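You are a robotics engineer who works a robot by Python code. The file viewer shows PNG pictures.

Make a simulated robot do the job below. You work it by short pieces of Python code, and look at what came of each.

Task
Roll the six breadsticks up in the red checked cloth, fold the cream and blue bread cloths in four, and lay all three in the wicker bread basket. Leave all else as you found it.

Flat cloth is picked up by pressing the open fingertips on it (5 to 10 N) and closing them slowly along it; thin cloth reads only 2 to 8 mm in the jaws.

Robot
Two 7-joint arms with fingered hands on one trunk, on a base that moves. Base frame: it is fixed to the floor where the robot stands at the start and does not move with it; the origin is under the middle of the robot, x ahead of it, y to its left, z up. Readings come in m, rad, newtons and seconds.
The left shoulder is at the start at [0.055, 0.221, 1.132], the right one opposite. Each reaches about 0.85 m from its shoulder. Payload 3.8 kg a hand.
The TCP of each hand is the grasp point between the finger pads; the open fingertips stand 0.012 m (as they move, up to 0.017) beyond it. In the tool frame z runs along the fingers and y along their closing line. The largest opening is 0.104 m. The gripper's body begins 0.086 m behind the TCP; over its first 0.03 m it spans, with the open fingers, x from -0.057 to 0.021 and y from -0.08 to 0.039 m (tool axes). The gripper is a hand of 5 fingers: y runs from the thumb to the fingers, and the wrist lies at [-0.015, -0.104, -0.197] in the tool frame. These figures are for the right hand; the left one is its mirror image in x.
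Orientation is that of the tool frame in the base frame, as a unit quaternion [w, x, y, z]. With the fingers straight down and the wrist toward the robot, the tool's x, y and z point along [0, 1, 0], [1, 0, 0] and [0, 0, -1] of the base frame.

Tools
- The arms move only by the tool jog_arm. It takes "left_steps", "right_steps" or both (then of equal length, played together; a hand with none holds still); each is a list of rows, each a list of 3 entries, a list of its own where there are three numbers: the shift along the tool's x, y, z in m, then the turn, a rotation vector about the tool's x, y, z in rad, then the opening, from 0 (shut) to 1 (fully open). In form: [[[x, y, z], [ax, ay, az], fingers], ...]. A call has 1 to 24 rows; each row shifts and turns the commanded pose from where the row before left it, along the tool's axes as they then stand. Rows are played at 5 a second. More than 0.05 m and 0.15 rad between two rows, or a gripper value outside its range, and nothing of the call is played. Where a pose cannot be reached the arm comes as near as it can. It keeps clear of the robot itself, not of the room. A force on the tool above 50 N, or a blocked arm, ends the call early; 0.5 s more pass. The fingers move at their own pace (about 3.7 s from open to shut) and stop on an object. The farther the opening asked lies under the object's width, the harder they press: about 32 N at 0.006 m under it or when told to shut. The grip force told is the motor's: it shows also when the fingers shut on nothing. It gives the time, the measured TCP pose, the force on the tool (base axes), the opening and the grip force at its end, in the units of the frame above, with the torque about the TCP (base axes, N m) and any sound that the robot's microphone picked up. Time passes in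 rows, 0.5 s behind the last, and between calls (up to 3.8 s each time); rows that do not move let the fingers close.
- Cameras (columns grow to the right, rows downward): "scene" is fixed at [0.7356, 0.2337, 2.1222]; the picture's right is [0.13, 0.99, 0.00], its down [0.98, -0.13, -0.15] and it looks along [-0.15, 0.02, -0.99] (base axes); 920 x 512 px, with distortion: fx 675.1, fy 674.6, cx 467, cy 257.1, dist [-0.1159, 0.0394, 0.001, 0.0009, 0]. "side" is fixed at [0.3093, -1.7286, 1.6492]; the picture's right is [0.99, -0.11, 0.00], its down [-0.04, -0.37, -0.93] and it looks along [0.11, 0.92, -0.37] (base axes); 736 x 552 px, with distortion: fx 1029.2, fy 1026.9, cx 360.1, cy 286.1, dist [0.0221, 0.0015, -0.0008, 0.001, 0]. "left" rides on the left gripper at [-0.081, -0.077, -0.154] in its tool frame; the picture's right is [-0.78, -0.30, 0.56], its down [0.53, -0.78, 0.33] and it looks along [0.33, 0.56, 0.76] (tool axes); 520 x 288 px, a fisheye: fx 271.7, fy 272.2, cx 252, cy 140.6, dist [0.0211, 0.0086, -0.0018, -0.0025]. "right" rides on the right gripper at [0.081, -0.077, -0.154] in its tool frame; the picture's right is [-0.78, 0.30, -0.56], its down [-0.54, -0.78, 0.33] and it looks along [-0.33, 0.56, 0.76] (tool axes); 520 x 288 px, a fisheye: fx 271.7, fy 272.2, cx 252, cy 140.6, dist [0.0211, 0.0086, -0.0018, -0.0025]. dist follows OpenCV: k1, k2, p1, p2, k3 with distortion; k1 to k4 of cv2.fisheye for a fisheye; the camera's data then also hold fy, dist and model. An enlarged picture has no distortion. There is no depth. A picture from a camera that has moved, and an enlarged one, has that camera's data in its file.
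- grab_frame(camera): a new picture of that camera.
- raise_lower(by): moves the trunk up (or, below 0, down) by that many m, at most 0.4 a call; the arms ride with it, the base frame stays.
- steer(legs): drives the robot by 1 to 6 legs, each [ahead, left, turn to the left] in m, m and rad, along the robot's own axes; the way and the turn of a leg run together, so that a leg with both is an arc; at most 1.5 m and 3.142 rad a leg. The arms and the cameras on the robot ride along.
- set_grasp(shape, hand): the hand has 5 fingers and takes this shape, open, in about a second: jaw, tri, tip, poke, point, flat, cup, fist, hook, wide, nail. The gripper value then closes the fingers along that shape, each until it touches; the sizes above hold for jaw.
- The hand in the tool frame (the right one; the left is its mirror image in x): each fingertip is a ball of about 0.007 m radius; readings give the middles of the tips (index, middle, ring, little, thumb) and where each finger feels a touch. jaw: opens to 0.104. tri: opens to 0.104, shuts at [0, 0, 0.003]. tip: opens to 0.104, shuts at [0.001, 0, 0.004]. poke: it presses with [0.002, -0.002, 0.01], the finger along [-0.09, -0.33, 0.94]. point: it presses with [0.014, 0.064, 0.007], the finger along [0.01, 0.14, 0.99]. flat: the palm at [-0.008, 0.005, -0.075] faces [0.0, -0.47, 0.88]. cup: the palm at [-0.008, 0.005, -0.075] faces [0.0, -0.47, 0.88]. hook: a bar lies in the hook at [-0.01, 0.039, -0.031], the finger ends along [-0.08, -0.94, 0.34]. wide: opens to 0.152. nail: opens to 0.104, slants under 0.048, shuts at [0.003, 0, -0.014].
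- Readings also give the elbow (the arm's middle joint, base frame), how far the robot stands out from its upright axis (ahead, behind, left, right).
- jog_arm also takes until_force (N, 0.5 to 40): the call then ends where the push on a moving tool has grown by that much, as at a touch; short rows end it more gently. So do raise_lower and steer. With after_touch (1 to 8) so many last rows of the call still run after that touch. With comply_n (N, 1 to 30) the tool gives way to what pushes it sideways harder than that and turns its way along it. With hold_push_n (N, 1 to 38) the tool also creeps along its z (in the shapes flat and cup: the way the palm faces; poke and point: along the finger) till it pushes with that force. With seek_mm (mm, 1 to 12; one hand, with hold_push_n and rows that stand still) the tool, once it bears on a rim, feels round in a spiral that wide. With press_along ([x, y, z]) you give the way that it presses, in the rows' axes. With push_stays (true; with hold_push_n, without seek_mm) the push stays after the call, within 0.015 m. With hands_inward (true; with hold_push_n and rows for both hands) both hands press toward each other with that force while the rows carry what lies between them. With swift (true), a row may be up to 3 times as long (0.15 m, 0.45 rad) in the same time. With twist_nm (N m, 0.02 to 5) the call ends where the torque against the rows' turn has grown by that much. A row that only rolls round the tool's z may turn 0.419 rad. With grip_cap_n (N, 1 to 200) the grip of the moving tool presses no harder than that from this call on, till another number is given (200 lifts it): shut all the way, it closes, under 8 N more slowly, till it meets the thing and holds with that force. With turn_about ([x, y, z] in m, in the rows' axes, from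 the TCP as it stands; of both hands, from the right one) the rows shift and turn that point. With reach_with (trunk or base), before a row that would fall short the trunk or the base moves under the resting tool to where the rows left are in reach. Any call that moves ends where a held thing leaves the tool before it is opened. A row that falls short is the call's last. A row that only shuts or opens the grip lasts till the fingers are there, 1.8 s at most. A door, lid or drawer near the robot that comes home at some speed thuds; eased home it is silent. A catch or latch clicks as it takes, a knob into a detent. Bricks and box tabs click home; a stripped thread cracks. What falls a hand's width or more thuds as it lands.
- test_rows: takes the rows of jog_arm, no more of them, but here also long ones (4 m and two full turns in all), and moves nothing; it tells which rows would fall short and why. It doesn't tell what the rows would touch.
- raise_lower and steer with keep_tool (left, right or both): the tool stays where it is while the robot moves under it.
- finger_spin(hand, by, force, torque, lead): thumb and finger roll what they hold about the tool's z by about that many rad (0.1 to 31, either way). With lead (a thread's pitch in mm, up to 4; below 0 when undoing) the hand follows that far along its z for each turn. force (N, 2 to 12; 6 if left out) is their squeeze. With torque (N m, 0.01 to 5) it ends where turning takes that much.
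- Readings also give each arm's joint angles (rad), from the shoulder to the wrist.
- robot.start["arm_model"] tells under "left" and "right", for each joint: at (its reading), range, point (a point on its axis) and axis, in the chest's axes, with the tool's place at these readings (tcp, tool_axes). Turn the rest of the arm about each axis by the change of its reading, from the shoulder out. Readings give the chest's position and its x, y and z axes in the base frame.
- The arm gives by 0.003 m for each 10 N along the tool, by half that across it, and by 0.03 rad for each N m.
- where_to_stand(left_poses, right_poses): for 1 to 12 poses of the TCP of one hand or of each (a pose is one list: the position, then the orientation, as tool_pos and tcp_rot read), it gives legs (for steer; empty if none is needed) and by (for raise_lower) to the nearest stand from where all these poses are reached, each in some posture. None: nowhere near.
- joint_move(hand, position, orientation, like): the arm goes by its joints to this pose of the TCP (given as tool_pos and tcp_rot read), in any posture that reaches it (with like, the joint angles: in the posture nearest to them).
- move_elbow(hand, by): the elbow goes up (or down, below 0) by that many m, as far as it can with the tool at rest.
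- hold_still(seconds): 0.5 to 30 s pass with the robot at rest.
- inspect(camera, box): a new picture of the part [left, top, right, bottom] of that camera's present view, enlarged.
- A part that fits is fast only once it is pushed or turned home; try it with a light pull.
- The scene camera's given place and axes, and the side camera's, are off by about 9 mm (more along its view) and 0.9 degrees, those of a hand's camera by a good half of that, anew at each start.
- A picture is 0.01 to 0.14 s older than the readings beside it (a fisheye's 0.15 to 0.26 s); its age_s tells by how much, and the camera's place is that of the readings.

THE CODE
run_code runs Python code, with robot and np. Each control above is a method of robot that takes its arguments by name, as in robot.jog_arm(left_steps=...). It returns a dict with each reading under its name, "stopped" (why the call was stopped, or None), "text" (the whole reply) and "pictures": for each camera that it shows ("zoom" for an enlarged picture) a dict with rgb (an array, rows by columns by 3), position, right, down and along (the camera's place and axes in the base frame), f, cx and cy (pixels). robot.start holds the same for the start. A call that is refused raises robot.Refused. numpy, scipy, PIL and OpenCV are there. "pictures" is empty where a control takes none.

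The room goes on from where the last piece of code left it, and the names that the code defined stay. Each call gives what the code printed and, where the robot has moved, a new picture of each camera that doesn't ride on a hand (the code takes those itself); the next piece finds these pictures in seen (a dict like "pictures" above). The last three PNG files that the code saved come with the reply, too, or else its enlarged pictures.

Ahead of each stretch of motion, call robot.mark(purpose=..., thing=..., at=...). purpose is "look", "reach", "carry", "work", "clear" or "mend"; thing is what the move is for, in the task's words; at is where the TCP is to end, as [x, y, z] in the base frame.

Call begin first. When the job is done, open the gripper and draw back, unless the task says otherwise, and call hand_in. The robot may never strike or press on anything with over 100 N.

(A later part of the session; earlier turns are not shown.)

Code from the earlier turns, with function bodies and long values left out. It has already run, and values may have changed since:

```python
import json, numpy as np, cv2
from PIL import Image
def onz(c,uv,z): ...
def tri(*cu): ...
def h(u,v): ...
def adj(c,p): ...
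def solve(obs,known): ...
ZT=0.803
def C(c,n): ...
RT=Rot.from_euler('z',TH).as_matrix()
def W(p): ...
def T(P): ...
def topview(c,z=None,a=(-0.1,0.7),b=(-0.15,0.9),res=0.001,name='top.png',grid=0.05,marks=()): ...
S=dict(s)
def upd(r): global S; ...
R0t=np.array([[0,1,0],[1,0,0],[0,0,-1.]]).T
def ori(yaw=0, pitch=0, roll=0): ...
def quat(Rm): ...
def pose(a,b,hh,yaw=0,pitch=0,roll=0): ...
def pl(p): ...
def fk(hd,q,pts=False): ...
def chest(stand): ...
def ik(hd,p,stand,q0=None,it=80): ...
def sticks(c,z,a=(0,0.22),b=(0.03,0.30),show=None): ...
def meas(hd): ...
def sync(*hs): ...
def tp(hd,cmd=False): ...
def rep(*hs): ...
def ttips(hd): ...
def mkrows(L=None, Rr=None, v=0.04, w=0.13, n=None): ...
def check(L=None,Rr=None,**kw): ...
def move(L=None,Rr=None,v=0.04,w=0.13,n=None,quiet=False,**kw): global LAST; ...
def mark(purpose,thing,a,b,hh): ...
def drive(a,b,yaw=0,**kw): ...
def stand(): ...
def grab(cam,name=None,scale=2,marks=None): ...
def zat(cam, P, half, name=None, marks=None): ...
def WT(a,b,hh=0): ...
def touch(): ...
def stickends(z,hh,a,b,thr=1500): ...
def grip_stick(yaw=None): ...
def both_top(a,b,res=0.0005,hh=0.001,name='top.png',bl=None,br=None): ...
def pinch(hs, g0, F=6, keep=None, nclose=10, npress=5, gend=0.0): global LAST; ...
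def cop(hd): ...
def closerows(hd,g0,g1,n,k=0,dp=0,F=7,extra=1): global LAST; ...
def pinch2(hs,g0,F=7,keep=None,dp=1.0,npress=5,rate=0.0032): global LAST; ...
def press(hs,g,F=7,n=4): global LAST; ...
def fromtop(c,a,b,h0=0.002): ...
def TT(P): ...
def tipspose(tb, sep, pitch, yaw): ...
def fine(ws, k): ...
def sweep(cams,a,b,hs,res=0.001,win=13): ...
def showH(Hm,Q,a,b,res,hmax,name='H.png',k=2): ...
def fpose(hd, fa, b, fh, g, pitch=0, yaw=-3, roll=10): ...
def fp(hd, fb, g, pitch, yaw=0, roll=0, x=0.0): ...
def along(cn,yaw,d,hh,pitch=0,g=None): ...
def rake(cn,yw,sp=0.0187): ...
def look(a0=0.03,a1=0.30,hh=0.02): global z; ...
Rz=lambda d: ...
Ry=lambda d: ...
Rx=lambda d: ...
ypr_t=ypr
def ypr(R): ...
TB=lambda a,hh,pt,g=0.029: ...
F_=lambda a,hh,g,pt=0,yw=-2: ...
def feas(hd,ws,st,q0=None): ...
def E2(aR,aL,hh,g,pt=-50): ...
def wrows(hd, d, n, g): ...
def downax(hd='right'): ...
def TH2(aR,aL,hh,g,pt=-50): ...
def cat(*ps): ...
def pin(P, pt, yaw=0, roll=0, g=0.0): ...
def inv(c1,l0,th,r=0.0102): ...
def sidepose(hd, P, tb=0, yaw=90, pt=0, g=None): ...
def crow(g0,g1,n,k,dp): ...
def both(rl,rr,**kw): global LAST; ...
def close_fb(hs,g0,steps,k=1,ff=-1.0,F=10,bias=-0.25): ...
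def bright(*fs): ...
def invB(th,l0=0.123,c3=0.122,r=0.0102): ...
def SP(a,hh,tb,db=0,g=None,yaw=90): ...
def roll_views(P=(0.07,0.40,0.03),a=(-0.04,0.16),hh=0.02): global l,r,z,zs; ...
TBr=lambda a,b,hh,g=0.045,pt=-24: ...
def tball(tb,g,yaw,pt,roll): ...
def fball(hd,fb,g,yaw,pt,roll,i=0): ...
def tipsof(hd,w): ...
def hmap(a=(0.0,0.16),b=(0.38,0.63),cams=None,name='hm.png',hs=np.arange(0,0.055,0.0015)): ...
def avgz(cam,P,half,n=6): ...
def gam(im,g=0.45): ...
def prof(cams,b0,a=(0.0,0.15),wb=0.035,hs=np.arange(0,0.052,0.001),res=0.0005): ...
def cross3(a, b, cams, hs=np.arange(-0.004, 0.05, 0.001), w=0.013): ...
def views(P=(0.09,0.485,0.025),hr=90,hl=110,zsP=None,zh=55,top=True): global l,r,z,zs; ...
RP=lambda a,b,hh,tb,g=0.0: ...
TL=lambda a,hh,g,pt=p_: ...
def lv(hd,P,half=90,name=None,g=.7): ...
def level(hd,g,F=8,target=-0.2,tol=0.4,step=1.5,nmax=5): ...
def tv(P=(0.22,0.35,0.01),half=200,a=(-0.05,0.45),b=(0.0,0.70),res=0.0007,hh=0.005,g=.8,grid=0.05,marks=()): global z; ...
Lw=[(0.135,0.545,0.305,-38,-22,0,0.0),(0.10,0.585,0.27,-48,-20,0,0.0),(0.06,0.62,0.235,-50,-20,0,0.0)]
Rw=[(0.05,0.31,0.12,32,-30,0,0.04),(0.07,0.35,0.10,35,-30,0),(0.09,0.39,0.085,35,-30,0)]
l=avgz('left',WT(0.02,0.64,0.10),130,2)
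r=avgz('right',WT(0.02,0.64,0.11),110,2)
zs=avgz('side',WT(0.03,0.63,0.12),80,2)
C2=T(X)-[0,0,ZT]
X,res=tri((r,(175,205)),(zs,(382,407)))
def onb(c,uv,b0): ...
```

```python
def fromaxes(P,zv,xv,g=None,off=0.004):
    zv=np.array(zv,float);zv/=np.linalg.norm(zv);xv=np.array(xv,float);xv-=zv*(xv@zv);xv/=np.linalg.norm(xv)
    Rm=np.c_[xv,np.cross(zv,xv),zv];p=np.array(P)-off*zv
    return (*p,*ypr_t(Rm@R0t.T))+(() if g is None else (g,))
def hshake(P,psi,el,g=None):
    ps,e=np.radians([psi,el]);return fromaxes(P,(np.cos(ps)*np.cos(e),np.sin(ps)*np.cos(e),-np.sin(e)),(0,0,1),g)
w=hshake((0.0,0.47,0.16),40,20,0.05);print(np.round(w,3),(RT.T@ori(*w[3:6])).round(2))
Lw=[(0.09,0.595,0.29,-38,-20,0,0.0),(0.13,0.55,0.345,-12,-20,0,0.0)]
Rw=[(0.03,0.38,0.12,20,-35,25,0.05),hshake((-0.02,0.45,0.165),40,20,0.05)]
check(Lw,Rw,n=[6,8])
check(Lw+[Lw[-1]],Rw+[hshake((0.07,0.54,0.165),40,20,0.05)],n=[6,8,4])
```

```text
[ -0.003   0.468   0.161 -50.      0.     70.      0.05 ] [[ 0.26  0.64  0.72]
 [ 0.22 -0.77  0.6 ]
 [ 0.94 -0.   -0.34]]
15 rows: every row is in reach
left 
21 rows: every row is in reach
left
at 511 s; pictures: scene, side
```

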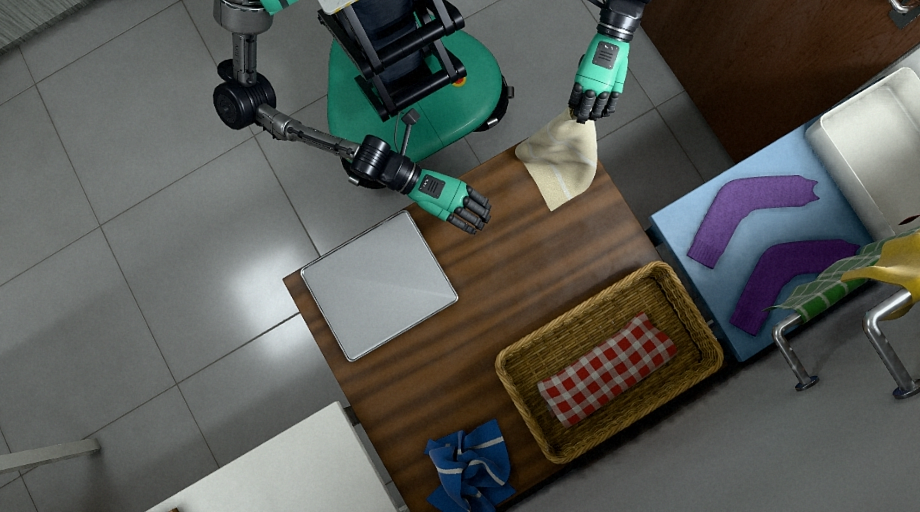

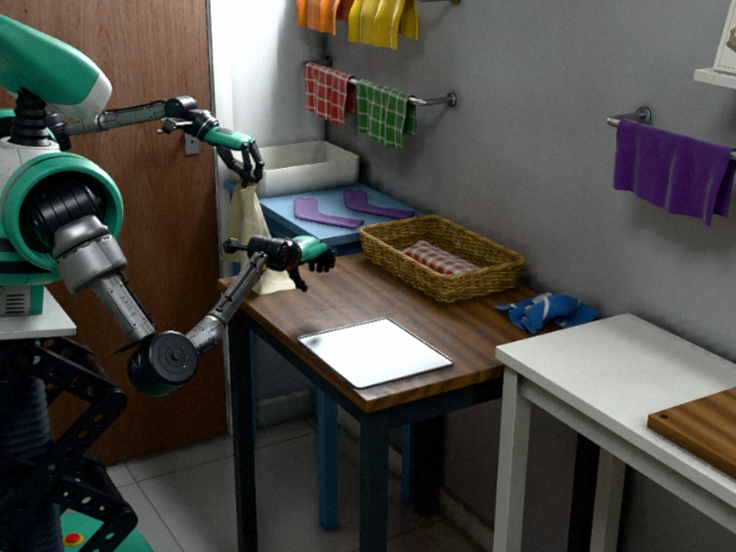

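```python
mark('reach','free corner of the cream bread cloth',0.07,0.54,0.165)
move(Lw,Rw,n=[6,8])
l=lv('left',(0.08,0.54,0.18),130);r=lv('right',(0.08,0.54,0.18),120);zs=lv('side',(0.08,0.53,0.18),100,'zs.png')
print(S['left_fingertips'])
```

```text
L [0.1299 0.5493 0.3452] [-12.  -20.   -0.1] gap 0.0005 grip 32.3 F [ 0.1  0.6 -0.3] q [1.88, 0.68, -1.28, 1.76, 1.0, -1.28, 0.9]
R [-0.0235  0.4468  0.1667] [-50.3  -0.1  70.2] gap 0.0494 grip 0.0 F [ 0.1 -0.5 -0.8] q [0.08, 0.27, -0.7, 2.47, -0.66, -1.21, 2.03]
[[-0.0057, -0.0045, -0.0014], [0.0111, 0.0099, 0.0044], [0.0275, 0.0027, 0.0008], [0.0433, 0.0051, -0.0124], [0.0026, 0.0142, -0.0067]]
at 516 s; pictures: scene, side, left.png, right.png, zs.png
```

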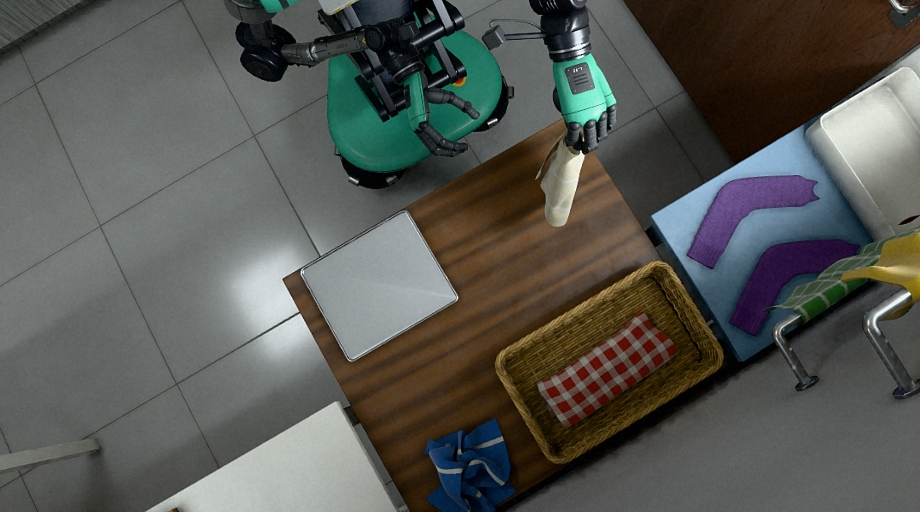

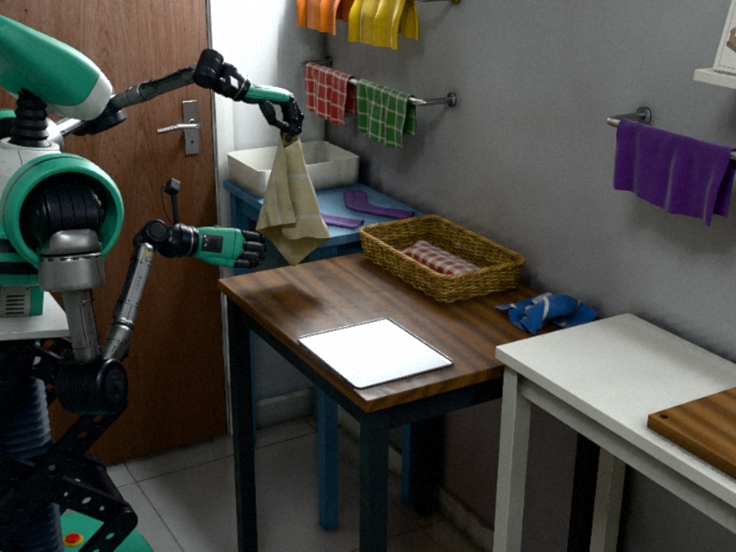

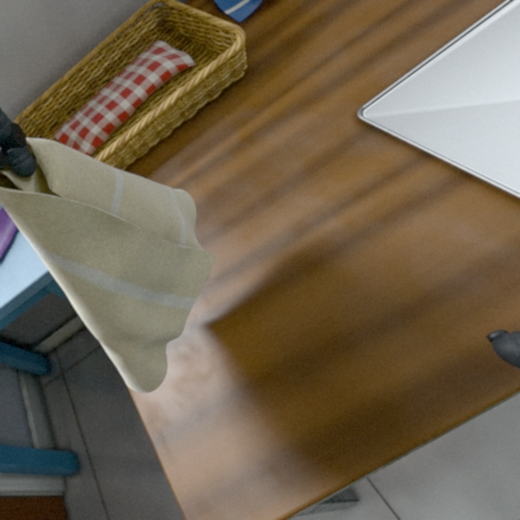

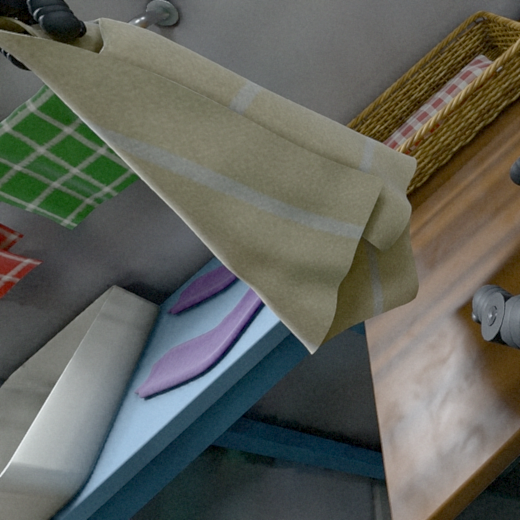

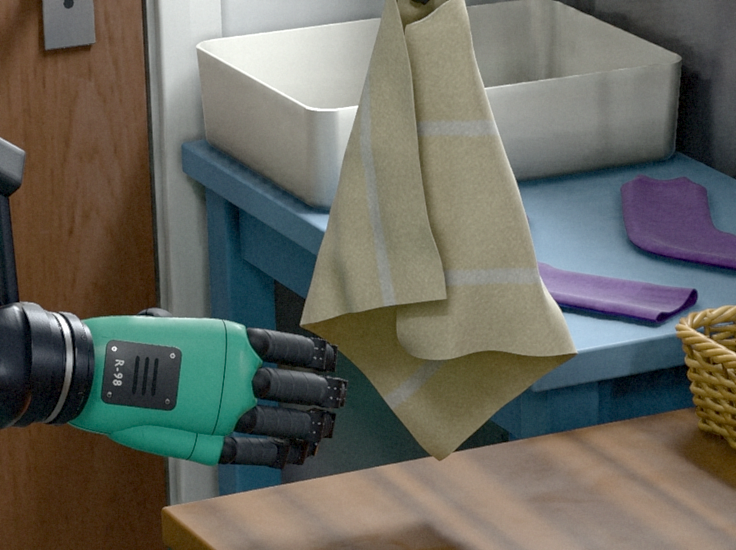

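```python
mark('mend','free corner of the cream bread cloth',0.08,0.46,0.26)
Lw=[(0.135,0.555,0.312,-14,-20,0,0.0),(0.115,0.515,0.285,-20,-20,0,0.0),(0.08,0.46,0.255,-28,-20,0,0.0)]
Rw=[hshake((-0.03,0.40,0.155),42,20,0.05),hshake((-0.04,0.36,0.135),46,22),hshake((-0.04,0.33,0.12),50,25)]
check(Lw,Rw,n=[3,3,3]);move(Lw,Rw,n=[3,3,3])
l=lv('left',(0.08,0.47,0.1),130);r=lv('right',(0.08,0.47,0.12),130);zs=lv('side',(0.08,0.47,0.13),100,'zs.png')
```

```text
9 rows: right hand would fall short: row 2, 3, 4, 5, 6, 7, 8, 9 (row 2: joint 4 at its end (1 is at the shoulder); short by 0.015 m and 0.017 rad; the last pose is in reach with the trunk moved by 0.05 m; with reach_with the robot looks for a place from which the rows are in reach)
left 
OFF left 0.1275 0.258
OFF right 0.1091 0.187
>> right hand out of reach, approached as far as the arm can: row 2 (row 2: joint 4 at its end (1 is at the shoulder); short by 0.015 m and 0.017 rad)
L [0.1346 0.554  0.3217] [-13.2 -20.   -0. ] gap 0.0005 grip 32.1 F [ 0.   0.3 -0.4] q [1.83, 0.71, -1.29, 1.78, 0.97, -1.23, 0.88]
R [-0.0257  0.4268  0.1631] [-49.   -0.5  70.2] gap 0.0494 grip 0.1 F [-0.1 -0.6 -0.5] q [0.04, 0.34, -0.63, 2.51, -0.59, -1.17, 2.03]
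at 517 s; pictures: scene, side, left.png, right.png, zs.png
```

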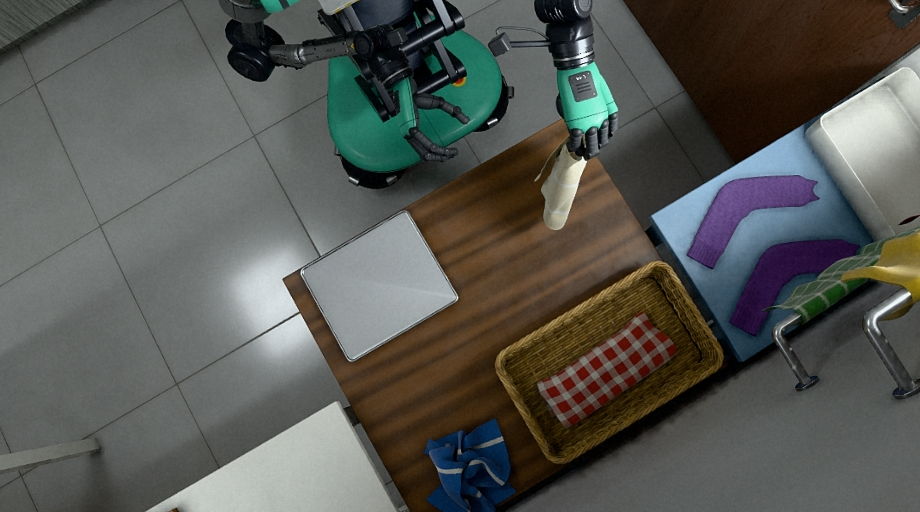

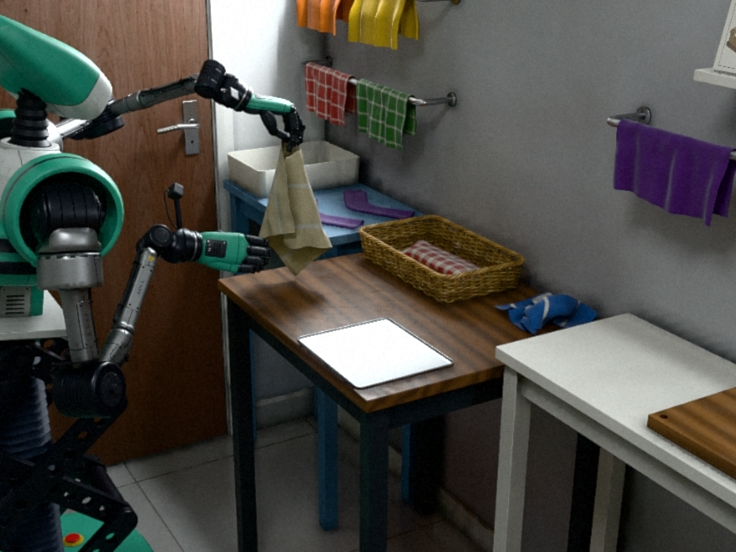

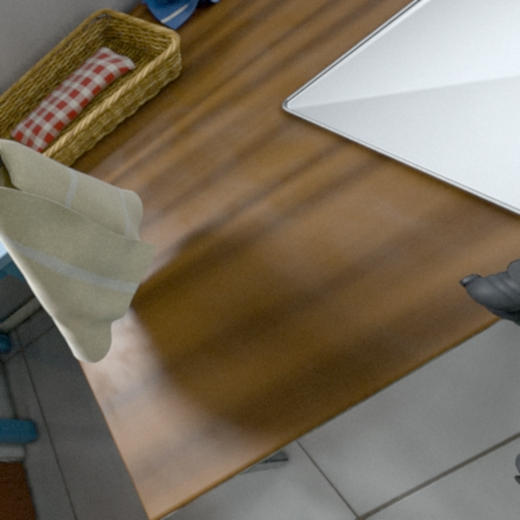

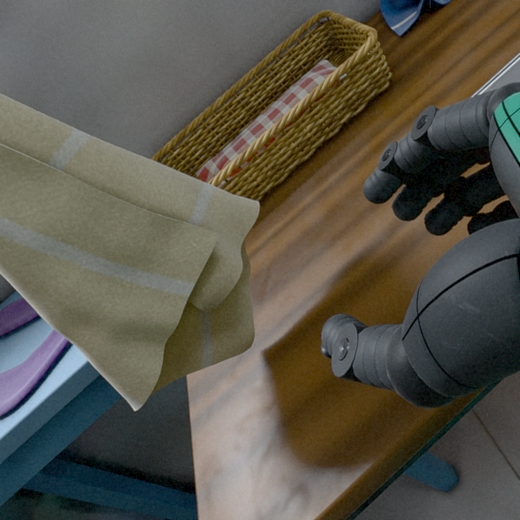

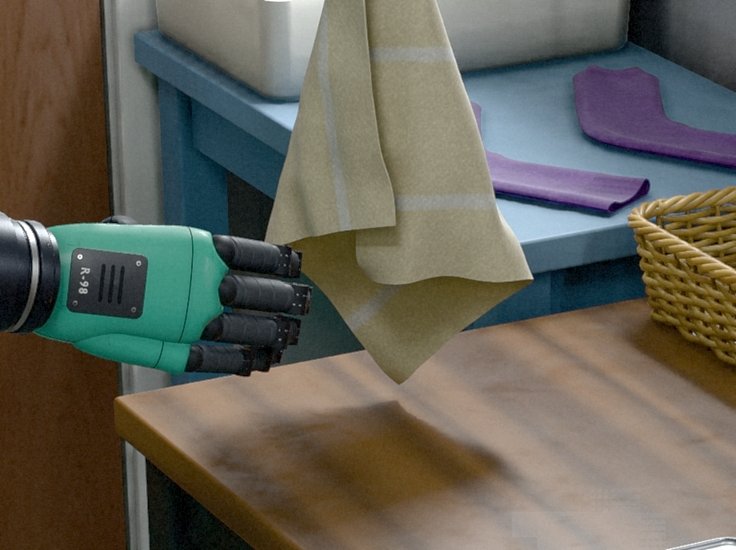

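```python
def go(L=None,Rr=None,n=None,**kw):
    out,_=mkrows(L,Rr,n=n);N=len(next(iter(out.values())))
    t=robot.test_rows(**{k+'_steps':x[:24] for k,x in out.items()})['text']
    if 'every row is in reach' not in t: raise RuntimeError(t.split('fingertips at')[0])
    return move(L,Rr,n=n,**kw)
X,res=tri((r,(218,232)),(zs,(396,225)));C2=T(X)-[0,0,ZT];print('C2',C2,res)
for nm,u1,u2 in [('near fold',(137,410),(268,243)),('far fold',(259,205),(533,282)),('C3',(254,343),(400,384)),('lobe2',(207,311),(385,284)),('stripe',(187,289),(344,229))]:
    X,res=tri((r,u1),(zs,u2));print(nm,(T(X)-[0,0,ZT]).round(3),res)
z=avgz('scene',WT(0.13,0.54,0.14),60,3);z['rgb']=gam(z['rgb'],.9);topview(z,ZT+C2[2],(0.03,0.24),(0.45,0.65),0.0003,'top.png',0.02)
```

```text
C2 [0.1143 0.5056 0.1434] [0.0011, 0.0011]
near fold [0.085 0.625 0.102] [0.0015, 0.0015]
far fold [0.198 0.495 0.094] [0.0037, 0.0037]
C3 [0.154 0.585 0.012] [0.0008, 0.0008]
lobe2 [0.139 0.572 0.084] [0.0003, 0.0003]
stripe [0.099 0.543 0.134] [0.0004, 0.0004]
at 519 s; pictures: top.png
```

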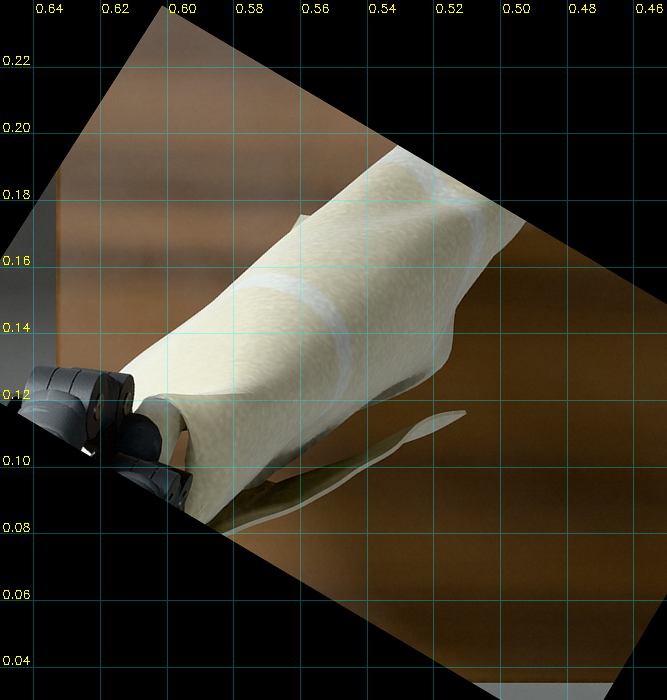

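```python
mark('reach','free corner of the cream bread cloth',0.108,0.527,0.162)
Pg=np.array((0.108,0.527,0.160))
Rw=[hshake((0.045,0.425,0.18),70,24,0.032),hshake((0.114,0.475,0.185),98,28),hshake(Pg,100,28)]
go(Rr=Rw,n=[5,5,4]);print(ttips('right'))
l=lv('left',Pg,70);r=lv('right',Pg,80);zs=lv('side',Pg,60,'zs.png')
```

```text
R [0.1082 0.5239 0.1609] [ 9.6  0.3 62.2] gap 0.0312 grip 0.1 F [-0.3 -0.5 -0.5] q [0.94, 0.49, -0.75, 1.6, 1.33, -0.78, 0.79]
[[0.1291 0.5343 0.1642]
 [0.1308 0.526  0.1493]
 [0.1341 0.5154 0.1356]
 [0.1388 0.4981 0.129 ]
 [0.0839 0.5226 0.1597]]
at 523 s; pictures: scene, side, left.png, right.png, zs.png
```

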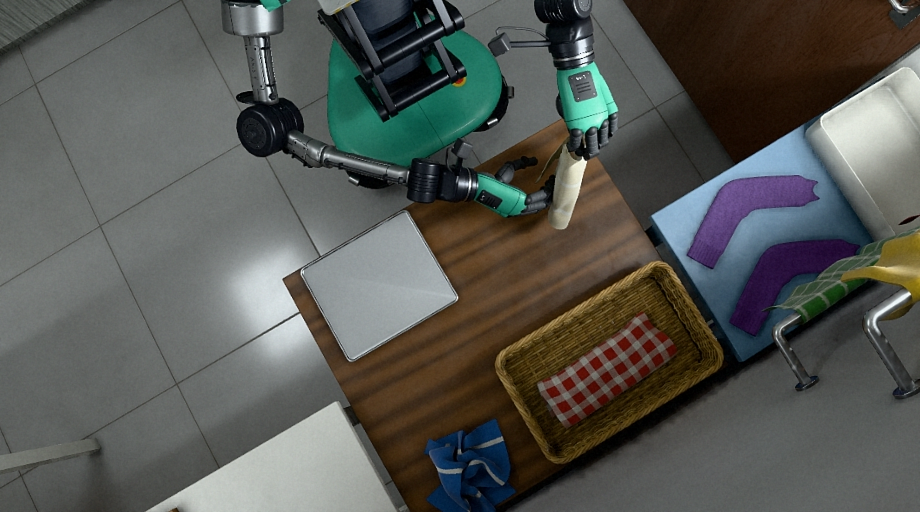

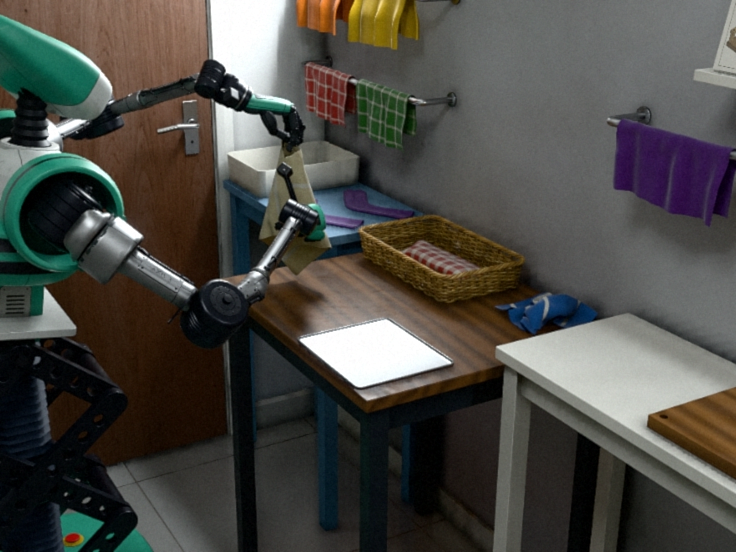

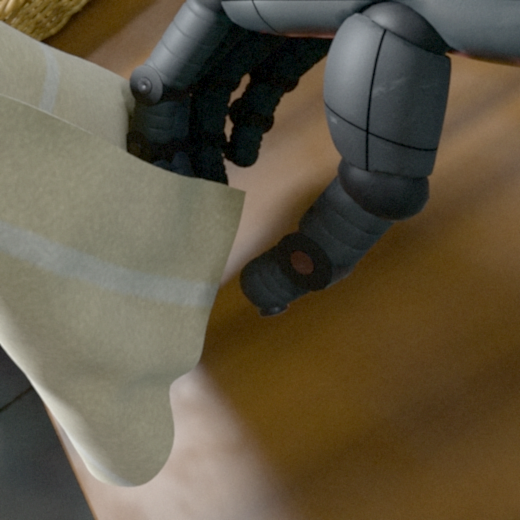

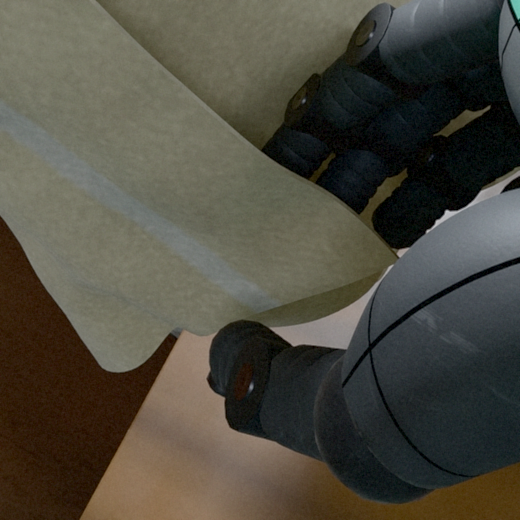

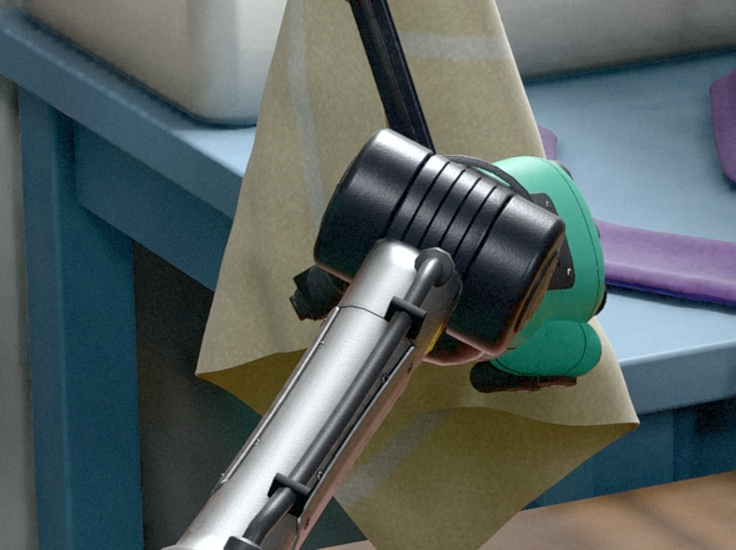

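```python
X,res=tri((l,(245,191)),(r,(398,258)));print(T(X)-[0,0,ZT],res,meas('right')[1].T@(X-meas('right')[0]))
go(Rr=[hshake(Pg+[0.002,0.002,0.001],100,28,0.0)],n=[6],grip_cap_n=15);print(S['right_fingertips']);rep('left')
l=lv('left',Pg,70);r=lv('right',Pg,80)
```

```text
[0.125  0.51   0.1351] [0.0007, 0.0007] [-0.0306  0.0142 -0.0026]
R [0.1098 0.5255 0.1621] [ 9.4  0.4 62.3] gap 0.0 grip 15.1 F [-0.2 -0.4 -0.5] q [0.95, 0.48, -0.75, 1.58, 1.33, -0.78, 0.79]
[[0.0043, 0.0045, 0.0042], [-0.0117, 0.0015, 0.0043], [-0.0266, -0.0005, 0.0006], [-0.0434, 0.0017, -0.0124], [-0.0002, -0.0062, 0.0024]]
L [0.1347 0.5539 0.3218] [-13.2 -20.   -0. ] gap 0.0005 grip 31.9 F [ 0.   0.3 -0.2] q [1.83, 0.71, -1.29, 1.78, 0.97, -1.23, 0.88]
at 527 s; pictures: scene, side, left.png, right.png
```

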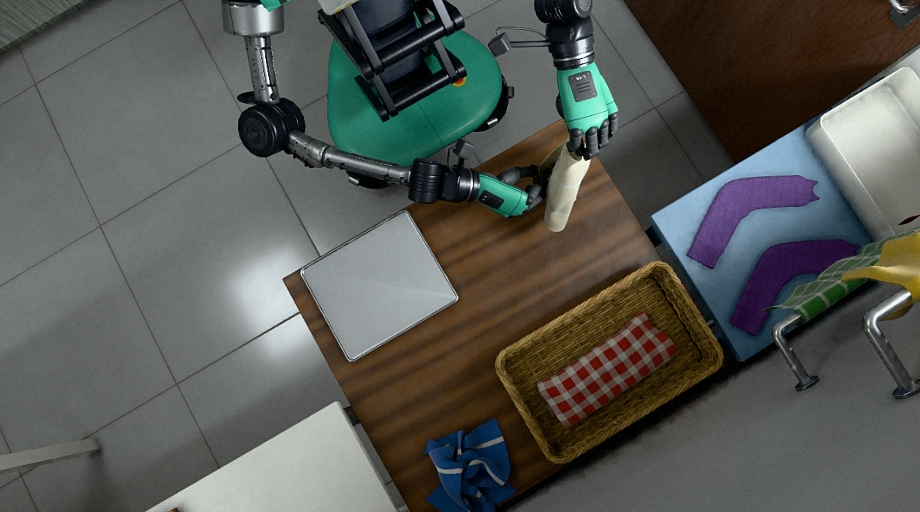

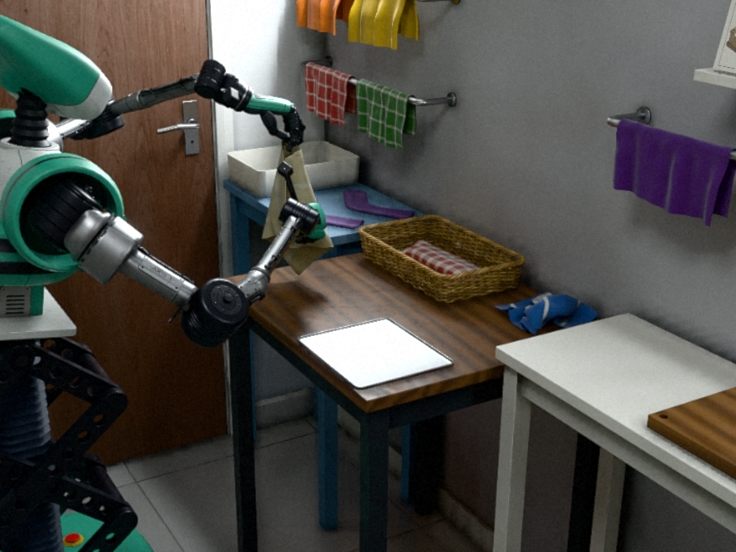

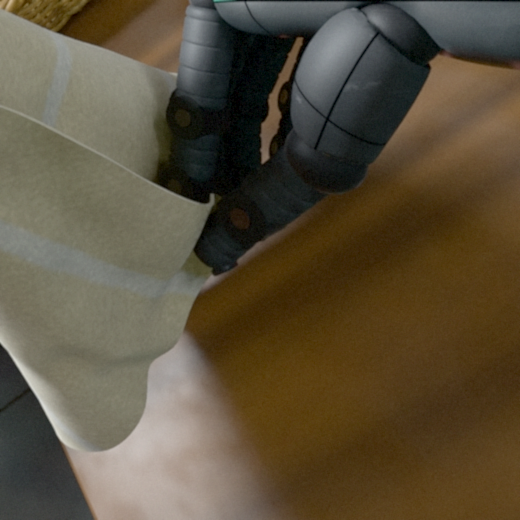

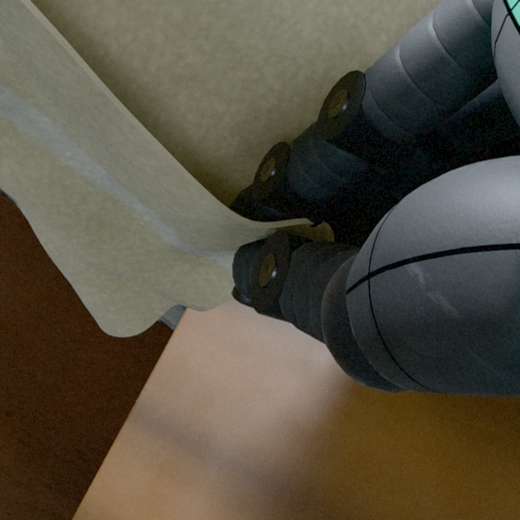

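```python
mark('work','cream bread cloth',0.10,0.41,0.27)
Lw=[(0.13,0.57,0.315,-12,-22,-3,0.0),(0.10,0.585,0.295,-10,-25,-10,0.0)]
Rw=[pin((0.105,0.465,0.195),-10,8,45),pin((0.10,0.415,0.272),-25,5,14)]
go(Lw,Rw,n=[5,6]);print(S['left_fingertips'],S['right_fingertips'])
l=lv('left',(0.1,0.52,0.2),150);r=lv('right',(0.1,0.5,0.2),150);zs=lv('side',(0.1,0.5,0.16),120,'zs.png')
```

```text
L [0.0997 0.5855 0.2955] [-10.  -24.9  -9.8] gap 0.0005 grip 32.2 F [ 0.3 -1.2 -0.4] q [1.69, 0.95, -1.24, 2.05, 0.86, -1.12, 1.13]
R [0.0987 0.414  0.2765] [  4.8 -25.   13.9] gap 0.0 grip 14.8 F [-0.2  1.5 -0.3] q [1.3, 0.69, -0.87, 2.06, 0.57, -1.38, 1.12]
[[-0.0057, -0.0045, -0.0014], [0.0111, 0.0099, 0.0044], [0.0275, 0.0027, 0.0008], [0.0433, 0.0051, -0.0124], [0.0026, 0.0142, -0.0067]] [[0.0043, 0.0045, 0.0042], [-0.0117, 0.0015, 0.0043], [-0.0266, -0.0005, 0.0006], [-0.0434, 0.0017, -0.0124], [-0.001, -0.0067, 0.0041]]
at 530 s; pictures: scene, side, left.png, right.png, zs.png
```

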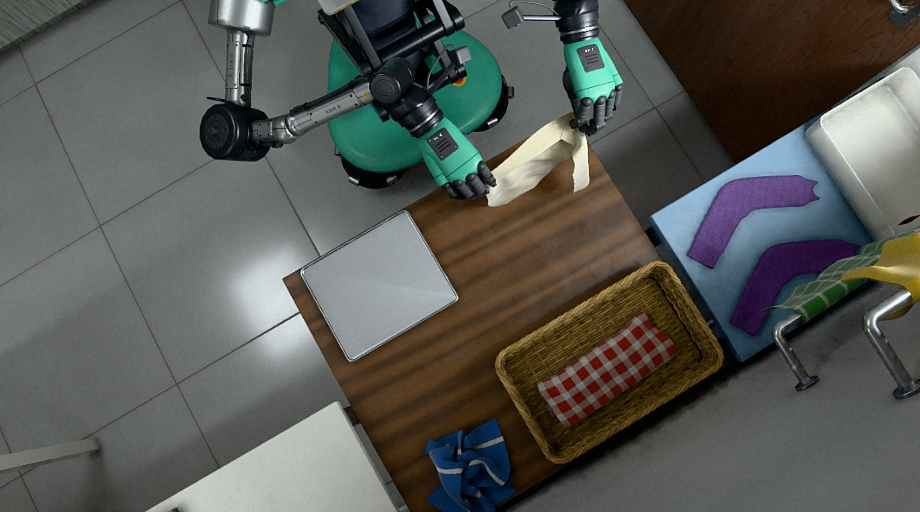

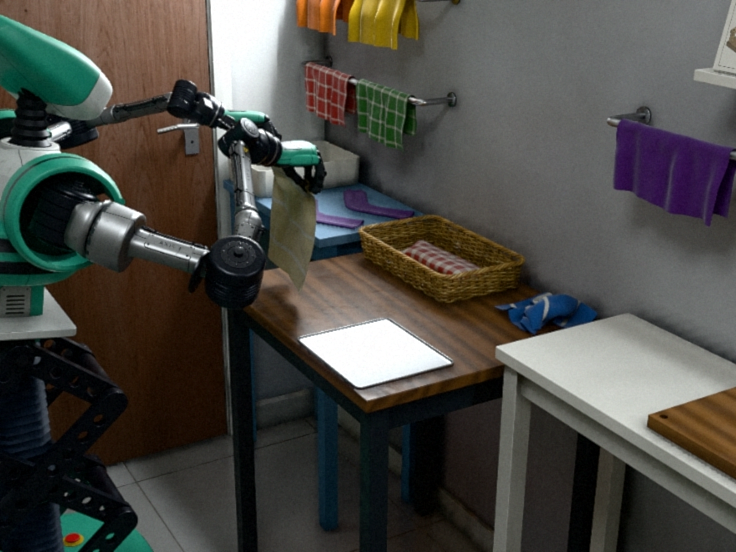

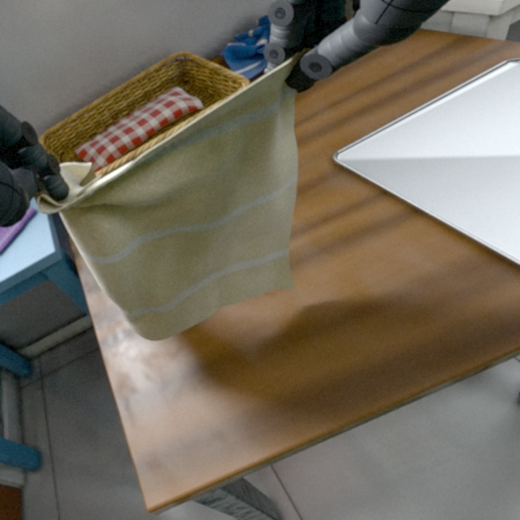

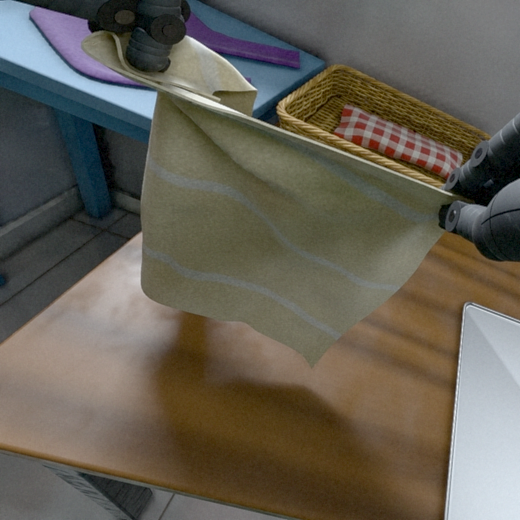

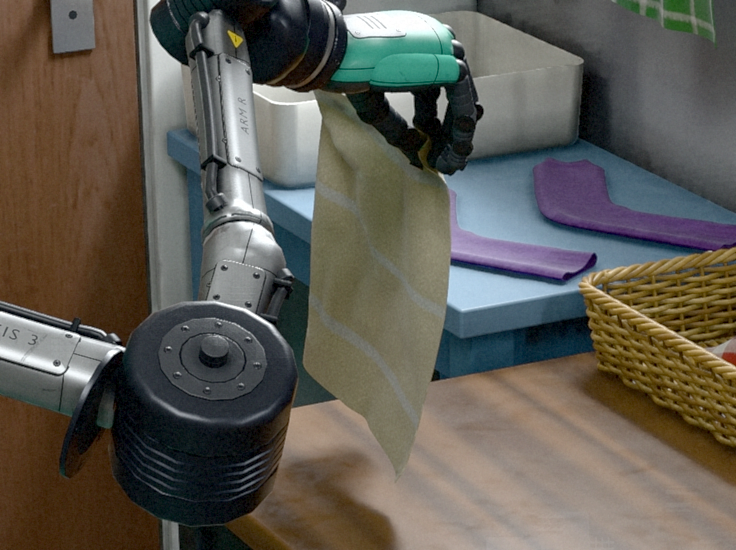

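```python
mark('work','cream bread cloth',-0.012,0.385,0.015)
Lw=[pin((0.20,0.575,0.285),-25,-12,-9),pin((0.17,0.57,0.21),-25,-14,-9),pin((0.07,0.56,0.09),-28,-18,-9),pin((-0.03,0.555,0.03),-30,-20,-9)]
Rw=[pin((0.20,0.405,0.27),-28,5,12),pin((0.17,0.40,0.195),-32,4,10),pin((0.075,0.39,0.078),-42,3,7),pin((-0.012,0.386,0.018),-48,3,5)]
go(Lw,Rw,n=[4,4,5,5])
tv((0.10,0.49,0.0),130,(-0.10,0.33),(0.28,0.72),0.0005,hh=0.003,grid=0.02)
l=lv('left',(0.03,0.55,0.01),130);r=lv('right',(0.03,0.52,0.01),150)
```

```text
L [-0.0305  0.5557  0.0353] [-19.7 -30.   -9.3] gap 0.0005 grip 32.1 F [-0.1  0.7 -0.3] q [0.94, 1.11, -1.45, 2.35, -0.28, -0.86, 1.62]
R [-0.0156  0.3859  0.022 ] [  2.9 -47.7   5.2] gap 0.0 grip 15.1 F [ 0.4 -0.3 -0.4] q [0.49, 0.88, -1.24, 2.2, -0.93, -1.18, 1.74]
at 535 s; pictures: scene, side, top.png, left.png, right.png
```

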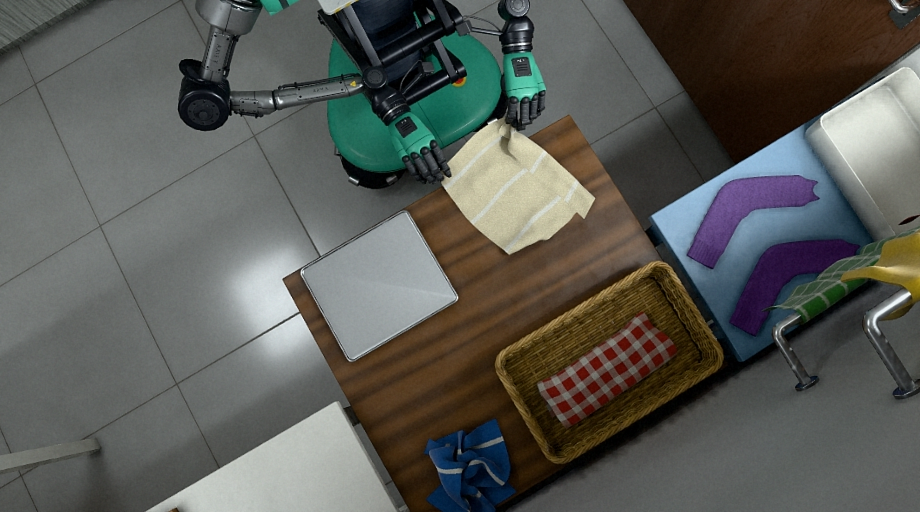

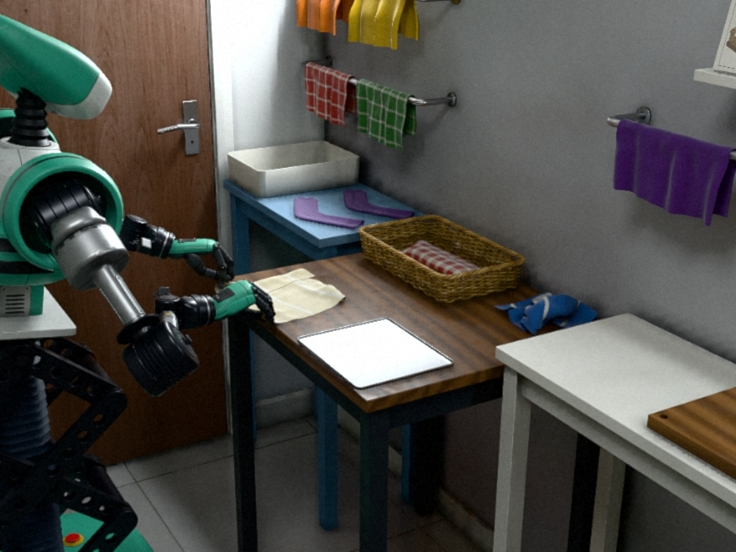

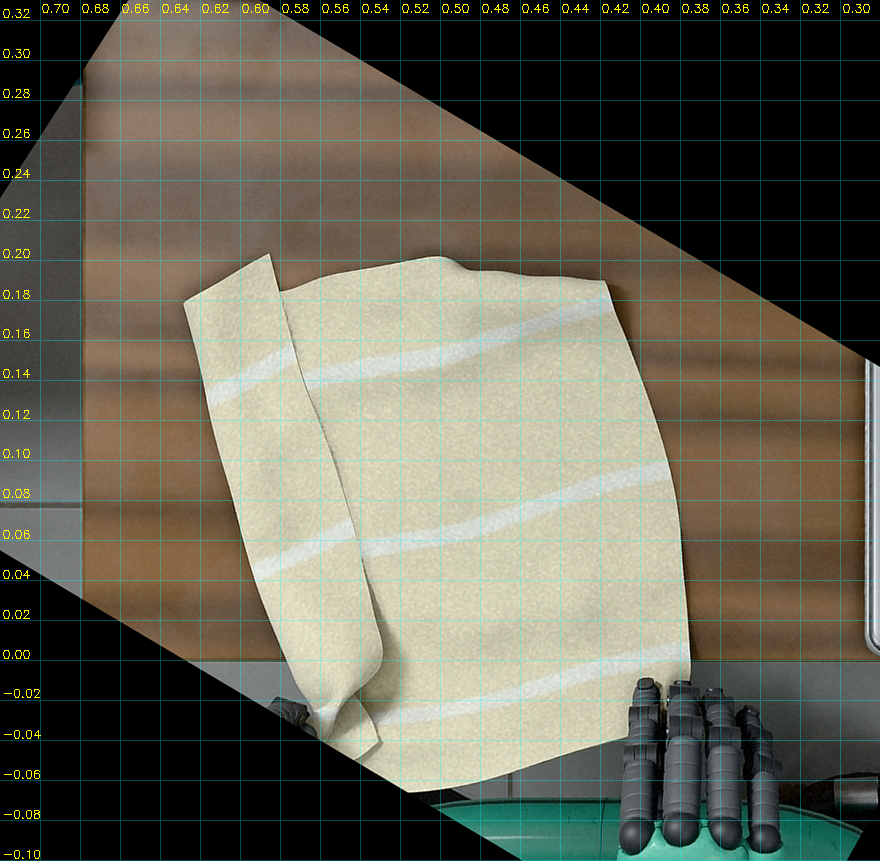

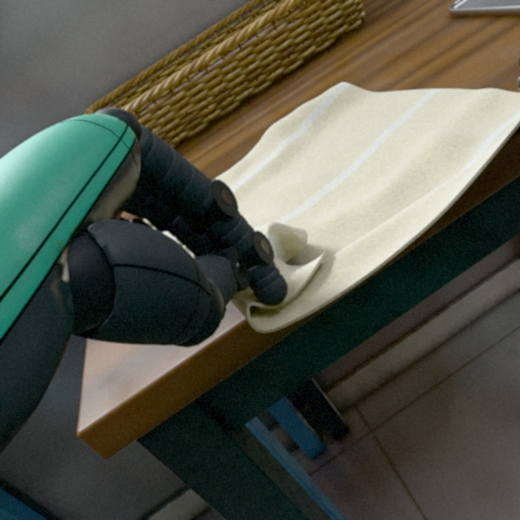

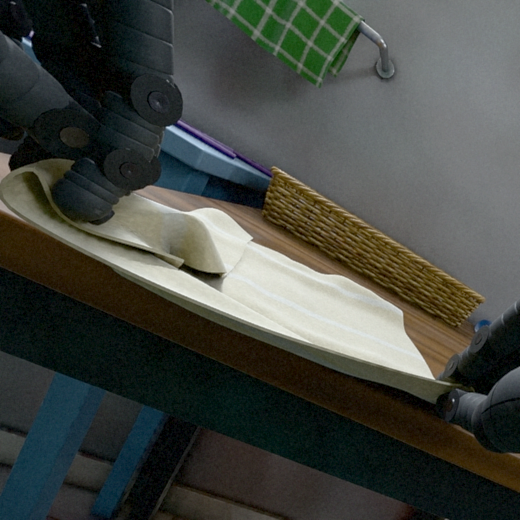

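```python
Lw=[pin((-0.025,0.57,0.06),-25,-12,-40),pin((-0.015,0.583,0.075),-15,0,-80)]
go(Lw,n=[5,6]);rep('right')
tv((0.10,0.49,0.0),130,(-0.10,0.33),(0.28,0.72),0.0005,hh=0.003,grid=0.02)
l=lv('left',(0.0,0.56,0.05),130);r=lv('right',(0.0,0.55,0.05),110)
```

```text
OFF left 0.0043 0.012
L [-0.0171  0.5835  0.0752] [  1.5 -12.9 -80.4] gap 0.0 grip 31.8 F [ 0.1 -9.6 -3.4] q [-0.04, 0.93, -0.38, 2.12, -0.87, 0.01, 3.03]
R [-0.0165  0.3905  0.0237] [  3.4 -47.7   5.6] gap 0.0 grip 14.8 F [0.  9.5 2.2] q [0.49, 0.87, -1.24, 2.2, -0.93, -1.18, 1.74]
at 538 s; pictures: scene, side, top.png, left.png, right.png
```

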